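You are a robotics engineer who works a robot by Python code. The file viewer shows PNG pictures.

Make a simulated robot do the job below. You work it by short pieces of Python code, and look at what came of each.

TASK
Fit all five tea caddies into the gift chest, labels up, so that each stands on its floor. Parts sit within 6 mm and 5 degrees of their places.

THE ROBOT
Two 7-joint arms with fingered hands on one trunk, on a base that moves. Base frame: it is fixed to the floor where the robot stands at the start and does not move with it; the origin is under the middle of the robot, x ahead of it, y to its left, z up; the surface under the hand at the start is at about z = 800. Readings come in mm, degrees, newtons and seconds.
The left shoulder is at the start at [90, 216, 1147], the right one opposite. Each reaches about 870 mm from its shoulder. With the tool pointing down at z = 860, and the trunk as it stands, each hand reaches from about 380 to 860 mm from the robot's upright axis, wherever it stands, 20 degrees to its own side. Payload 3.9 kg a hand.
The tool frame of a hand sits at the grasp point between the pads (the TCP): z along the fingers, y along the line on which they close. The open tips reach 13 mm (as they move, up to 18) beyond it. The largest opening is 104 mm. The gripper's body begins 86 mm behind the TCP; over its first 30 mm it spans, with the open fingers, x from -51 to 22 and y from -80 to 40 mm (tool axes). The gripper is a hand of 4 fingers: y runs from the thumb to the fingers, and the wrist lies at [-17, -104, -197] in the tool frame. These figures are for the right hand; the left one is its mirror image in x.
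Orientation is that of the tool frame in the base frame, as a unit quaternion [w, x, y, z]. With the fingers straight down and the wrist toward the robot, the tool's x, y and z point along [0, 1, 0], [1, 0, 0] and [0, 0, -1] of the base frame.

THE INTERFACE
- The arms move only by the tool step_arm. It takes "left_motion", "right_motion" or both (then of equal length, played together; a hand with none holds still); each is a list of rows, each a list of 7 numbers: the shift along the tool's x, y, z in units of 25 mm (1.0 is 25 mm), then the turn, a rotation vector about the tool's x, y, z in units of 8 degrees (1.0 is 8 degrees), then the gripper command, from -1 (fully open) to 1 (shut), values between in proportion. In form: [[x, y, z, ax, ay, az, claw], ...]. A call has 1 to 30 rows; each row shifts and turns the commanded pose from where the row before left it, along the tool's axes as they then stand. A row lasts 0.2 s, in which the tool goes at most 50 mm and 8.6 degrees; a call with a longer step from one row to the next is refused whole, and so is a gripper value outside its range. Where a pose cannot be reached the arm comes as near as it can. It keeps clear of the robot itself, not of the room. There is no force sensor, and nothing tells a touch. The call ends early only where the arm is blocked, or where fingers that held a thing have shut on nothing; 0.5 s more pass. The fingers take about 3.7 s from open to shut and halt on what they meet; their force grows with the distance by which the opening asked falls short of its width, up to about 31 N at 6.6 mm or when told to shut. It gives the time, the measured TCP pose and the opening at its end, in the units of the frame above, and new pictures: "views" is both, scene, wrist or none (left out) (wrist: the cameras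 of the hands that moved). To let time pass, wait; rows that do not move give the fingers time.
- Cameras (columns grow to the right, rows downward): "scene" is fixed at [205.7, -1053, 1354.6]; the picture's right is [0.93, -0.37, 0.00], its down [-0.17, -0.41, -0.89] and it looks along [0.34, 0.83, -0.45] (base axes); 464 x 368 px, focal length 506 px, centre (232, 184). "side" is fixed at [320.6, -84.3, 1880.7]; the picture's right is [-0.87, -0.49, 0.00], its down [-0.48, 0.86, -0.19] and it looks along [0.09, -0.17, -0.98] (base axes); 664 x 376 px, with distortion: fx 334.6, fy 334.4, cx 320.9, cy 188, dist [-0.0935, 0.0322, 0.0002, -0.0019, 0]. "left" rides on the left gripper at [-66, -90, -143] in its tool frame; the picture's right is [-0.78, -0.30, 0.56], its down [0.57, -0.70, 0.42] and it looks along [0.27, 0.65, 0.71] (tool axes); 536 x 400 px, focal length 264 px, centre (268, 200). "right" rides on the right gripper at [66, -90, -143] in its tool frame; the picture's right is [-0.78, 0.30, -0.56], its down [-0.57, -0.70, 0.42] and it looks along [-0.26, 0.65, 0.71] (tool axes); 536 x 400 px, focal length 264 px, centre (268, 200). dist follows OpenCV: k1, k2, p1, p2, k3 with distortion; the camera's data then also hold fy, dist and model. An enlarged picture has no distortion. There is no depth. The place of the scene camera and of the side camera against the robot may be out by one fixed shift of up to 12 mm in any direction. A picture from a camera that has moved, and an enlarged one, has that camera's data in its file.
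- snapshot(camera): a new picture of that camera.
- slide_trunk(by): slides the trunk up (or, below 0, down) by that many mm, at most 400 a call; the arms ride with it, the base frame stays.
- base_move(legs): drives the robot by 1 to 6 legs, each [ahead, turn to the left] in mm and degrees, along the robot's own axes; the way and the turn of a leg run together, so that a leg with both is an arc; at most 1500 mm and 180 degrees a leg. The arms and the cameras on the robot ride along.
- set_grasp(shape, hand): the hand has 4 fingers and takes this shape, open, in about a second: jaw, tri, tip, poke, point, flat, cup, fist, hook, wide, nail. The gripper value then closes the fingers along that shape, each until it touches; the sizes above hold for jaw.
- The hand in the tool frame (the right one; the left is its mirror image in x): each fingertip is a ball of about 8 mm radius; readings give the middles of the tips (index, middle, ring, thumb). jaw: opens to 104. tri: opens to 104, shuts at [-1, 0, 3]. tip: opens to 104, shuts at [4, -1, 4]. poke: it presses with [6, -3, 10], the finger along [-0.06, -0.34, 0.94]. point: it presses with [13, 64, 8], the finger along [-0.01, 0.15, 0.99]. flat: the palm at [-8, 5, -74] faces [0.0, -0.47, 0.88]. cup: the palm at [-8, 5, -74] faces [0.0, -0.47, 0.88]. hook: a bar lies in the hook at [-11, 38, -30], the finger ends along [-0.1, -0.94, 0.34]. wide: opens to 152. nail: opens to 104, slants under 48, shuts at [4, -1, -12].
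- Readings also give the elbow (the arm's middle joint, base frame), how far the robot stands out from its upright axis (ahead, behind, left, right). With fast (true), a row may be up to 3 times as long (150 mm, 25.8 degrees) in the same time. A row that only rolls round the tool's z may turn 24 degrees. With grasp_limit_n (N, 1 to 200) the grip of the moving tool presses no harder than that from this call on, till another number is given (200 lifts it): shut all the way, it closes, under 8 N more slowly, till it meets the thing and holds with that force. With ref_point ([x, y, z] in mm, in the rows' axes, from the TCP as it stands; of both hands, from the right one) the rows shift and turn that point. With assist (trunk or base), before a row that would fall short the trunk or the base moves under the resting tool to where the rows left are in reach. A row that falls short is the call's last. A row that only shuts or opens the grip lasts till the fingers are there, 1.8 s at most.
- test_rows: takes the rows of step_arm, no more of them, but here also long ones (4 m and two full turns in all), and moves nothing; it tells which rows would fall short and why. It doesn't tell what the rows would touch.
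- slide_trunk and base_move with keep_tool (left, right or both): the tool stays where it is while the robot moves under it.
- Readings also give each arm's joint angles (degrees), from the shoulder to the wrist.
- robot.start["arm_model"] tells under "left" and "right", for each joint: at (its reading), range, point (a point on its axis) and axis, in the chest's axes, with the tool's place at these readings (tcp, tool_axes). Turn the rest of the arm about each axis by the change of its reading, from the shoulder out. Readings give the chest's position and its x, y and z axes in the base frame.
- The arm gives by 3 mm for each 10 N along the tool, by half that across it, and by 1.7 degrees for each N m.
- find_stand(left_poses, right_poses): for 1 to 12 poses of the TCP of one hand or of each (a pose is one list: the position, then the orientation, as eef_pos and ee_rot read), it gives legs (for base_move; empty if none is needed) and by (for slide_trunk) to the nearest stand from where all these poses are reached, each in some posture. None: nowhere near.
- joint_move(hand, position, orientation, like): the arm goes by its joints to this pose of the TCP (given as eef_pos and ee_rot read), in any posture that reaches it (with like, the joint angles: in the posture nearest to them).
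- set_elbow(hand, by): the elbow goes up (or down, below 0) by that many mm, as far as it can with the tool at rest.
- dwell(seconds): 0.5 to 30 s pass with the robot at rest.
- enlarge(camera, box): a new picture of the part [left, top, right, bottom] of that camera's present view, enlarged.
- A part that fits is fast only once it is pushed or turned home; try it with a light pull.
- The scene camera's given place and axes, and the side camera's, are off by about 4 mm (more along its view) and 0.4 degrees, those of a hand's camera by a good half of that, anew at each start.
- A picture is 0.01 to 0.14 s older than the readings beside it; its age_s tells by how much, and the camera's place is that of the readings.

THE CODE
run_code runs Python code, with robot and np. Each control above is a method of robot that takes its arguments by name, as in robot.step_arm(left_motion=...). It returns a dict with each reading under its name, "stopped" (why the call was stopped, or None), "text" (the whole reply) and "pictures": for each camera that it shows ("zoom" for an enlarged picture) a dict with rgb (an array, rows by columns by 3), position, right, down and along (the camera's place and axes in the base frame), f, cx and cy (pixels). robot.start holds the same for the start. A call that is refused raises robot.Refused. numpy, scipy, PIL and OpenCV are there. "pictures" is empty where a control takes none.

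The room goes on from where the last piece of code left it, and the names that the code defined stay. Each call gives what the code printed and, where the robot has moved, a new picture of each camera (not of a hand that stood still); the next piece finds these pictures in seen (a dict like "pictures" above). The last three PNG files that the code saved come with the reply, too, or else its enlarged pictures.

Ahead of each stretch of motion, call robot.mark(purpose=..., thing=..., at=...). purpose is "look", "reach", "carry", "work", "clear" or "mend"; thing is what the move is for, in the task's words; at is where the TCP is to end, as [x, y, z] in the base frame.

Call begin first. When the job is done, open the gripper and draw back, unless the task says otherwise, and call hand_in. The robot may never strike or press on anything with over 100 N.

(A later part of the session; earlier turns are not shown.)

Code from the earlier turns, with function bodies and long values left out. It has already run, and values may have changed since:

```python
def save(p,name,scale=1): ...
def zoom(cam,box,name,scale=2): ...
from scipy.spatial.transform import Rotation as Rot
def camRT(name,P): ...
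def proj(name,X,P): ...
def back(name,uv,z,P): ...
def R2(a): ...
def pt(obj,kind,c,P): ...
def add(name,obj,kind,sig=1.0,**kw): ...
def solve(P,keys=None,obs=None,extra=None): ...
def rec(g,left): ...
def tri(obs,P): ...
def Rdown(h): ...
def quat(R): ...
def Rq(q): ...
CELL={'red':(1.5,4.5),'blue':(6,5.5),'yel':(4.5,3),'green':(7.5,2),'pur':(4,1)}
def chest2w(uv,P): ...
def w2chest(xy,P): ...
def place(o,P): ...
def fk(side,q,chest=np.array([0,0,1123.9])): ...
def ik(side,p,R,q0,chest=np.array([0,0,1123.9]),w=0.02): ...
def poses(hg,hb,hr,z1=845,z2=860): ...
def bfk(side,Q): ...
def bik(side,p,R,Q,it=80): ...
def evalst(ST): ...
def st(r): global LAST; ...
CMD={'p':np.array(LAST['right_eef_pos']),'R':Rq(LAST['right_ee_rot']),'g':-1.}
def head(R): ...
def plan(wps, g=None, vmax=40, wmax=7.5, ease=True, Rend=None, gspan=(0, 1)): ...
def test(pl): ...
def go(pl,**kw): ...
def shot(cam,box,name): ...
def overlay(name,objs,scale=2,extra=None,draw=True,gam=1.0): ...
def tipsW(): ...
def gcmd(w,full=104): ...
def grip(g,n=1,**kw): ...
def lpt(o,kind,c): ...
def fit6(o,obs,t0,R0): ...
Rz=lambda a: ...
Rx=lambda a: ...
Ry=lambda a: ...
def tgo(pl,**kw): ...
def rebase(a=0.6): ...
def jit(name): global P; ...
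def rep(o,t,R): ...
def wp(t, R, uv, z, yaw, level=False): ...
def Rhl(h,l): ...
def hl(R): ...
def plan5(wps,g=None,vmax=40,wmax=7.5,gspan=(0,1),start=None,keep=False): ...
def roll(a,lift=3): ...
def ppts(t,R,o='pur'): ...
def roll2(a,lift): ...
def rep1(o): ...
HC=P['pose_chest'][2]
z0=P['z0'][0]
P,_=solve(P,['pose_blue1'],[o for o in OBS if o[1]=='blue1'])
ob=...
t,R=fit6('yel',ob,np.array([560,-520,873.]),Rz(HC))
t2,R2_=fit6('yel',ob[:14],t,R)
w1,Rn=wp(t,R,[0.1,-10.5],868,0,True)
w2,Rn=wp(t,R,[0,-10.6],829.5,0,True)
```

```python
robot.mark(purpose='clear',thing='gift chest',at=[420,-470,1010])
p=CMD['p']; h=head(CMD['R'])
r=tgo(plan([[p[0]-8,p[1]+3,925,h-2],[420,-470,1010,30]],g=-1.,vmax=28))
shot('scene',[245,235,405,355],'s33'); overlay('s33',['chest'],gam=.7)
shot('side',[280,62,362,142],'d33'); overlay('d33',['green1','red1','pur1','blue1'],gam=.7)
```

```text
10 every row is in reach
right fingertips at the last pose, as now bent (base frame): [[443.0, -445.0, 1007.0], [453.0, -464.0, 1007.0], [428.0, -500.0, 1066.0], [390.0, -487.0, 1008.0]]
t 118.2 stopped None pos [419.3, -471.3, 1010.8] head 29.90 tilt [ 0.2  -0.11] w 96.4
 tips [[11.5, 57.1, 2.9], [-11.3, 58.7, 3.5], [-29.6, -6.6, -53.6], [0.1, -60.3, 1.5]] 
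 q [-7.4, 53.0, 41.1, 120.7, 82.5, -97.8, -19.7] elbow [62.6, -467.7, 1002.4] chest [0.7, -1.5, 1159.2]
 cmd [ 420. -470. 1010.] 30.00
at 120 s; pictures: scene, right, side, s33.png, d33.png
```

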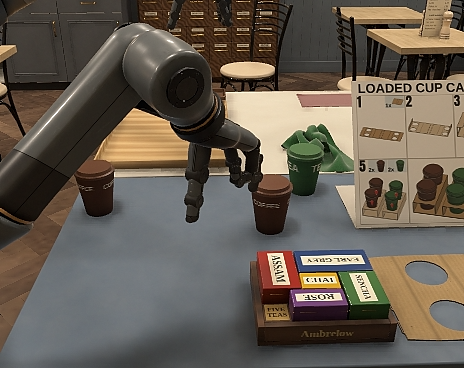

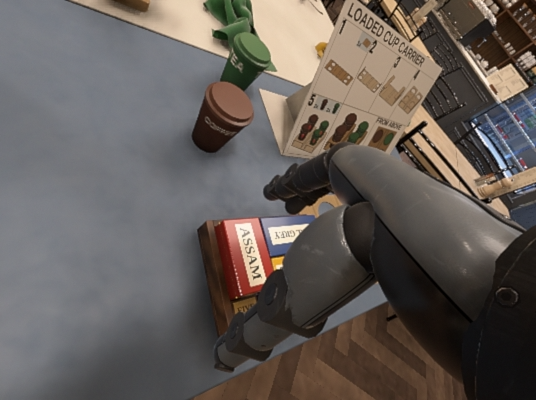

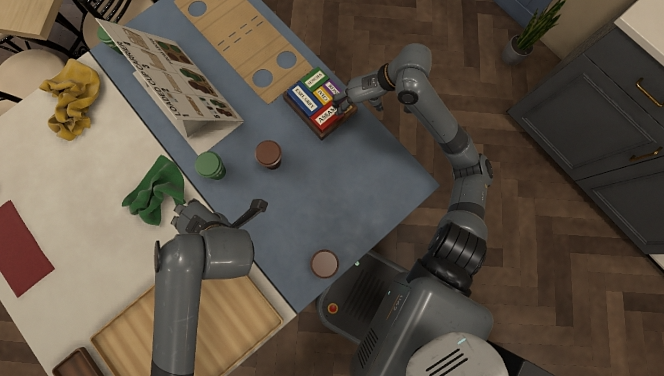

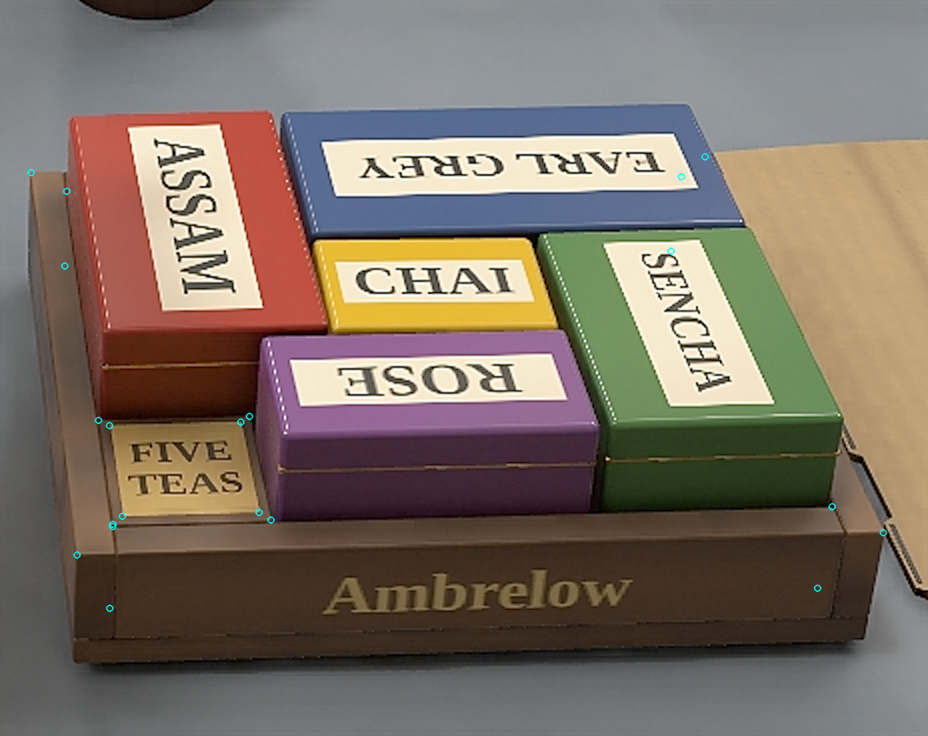

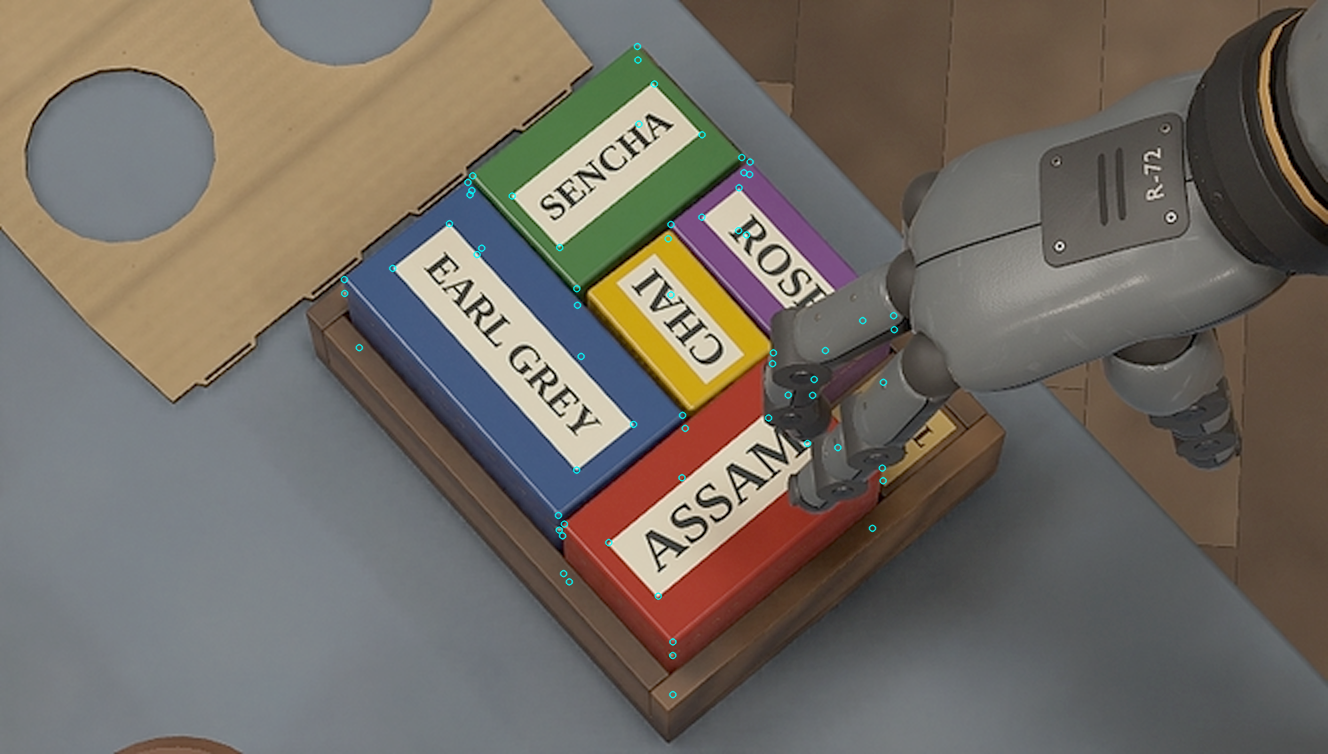

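```python
F={'yel':(0,dict(TL=(336,262),TR=(520,259),BR=(535,301),BL=(345,304)),dict(TL=(706,384),TR=(617,286),BR=(655,254),BL=(743,354))),
'blue':(180,dict(BR=(320,141),BL=(671,133),TL=(699,188),TR=(336,196)),dict(TL=(449,224),BL=(392,267),BR=(577,471),TR=(635,424))),
'green':(-90,dict(BL=(602,242),TL=(700,240),TR=(774,404),BR=(668,407)),dict(TL=(513,196),TR=(654,84),BR=(702,134),BL=(559,248))),
'red':(-90,dict(BL=(127,127),TL=(220,125),TR=(264,309),BR=(162,311)),dict(TL=(609,542),BL=(659,596))),
'pur':(180,dict(BR=(289,359),BL=(552,353),TL=(568,399),TR=(300,405)),dict(TL=(739,186),BL=(700,218)))}
print('floor z',z0+P['dim_chest'][6])
for o,(y,a,b) in F.items():
    ob=[('s33','lab',c,uv) for c,uv in a.items()]+[('d33','lab',c,uv) for c,uv in b.items()]
    t,R=fit6(o,ob,np.r_[place(o,P),811],Rz(HC+y)); top=t+R@[0,0,P['H'][0]]
    print(o,'off place',w2chest(top,P)-(np.array(CELL[o])-[4.5,3.5])*20,'bottom z %.1f'%(top[2]-P['H'][0]),'angles',np.degrees(Rot.from_matrix(Rz(HC+y).T@R).as_rotvec()))
```

```text
floor z 810.8186392180013
fit rms 0.52
yel off place [-0.79 -1.38] bottom z 810.4 angles [ 0.51  0.25 -0.75]
fit rms 0.41
blue off place [-0.34 -0.26] bottom z 810.9 angles [-0.25  0.03  0.02]
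fit rms 0.35
green off place [ 0.6  -0.27] bottom z 810.7 angles [0.04 0.39 0.13]
fit rms 0.31
red off place [-0.73  0.09] bottom z 810.9 angles [-0.39  0.18  0.49]
fit rms 0.44
pur off place [-0.02 -0.84] bottom z 810.7 angles [-0.39  0.19 -0.4 ]
at 120 s; pictures: none, as the robot has not moved
```

Request:
hand_in()

```text
Handed in.
```

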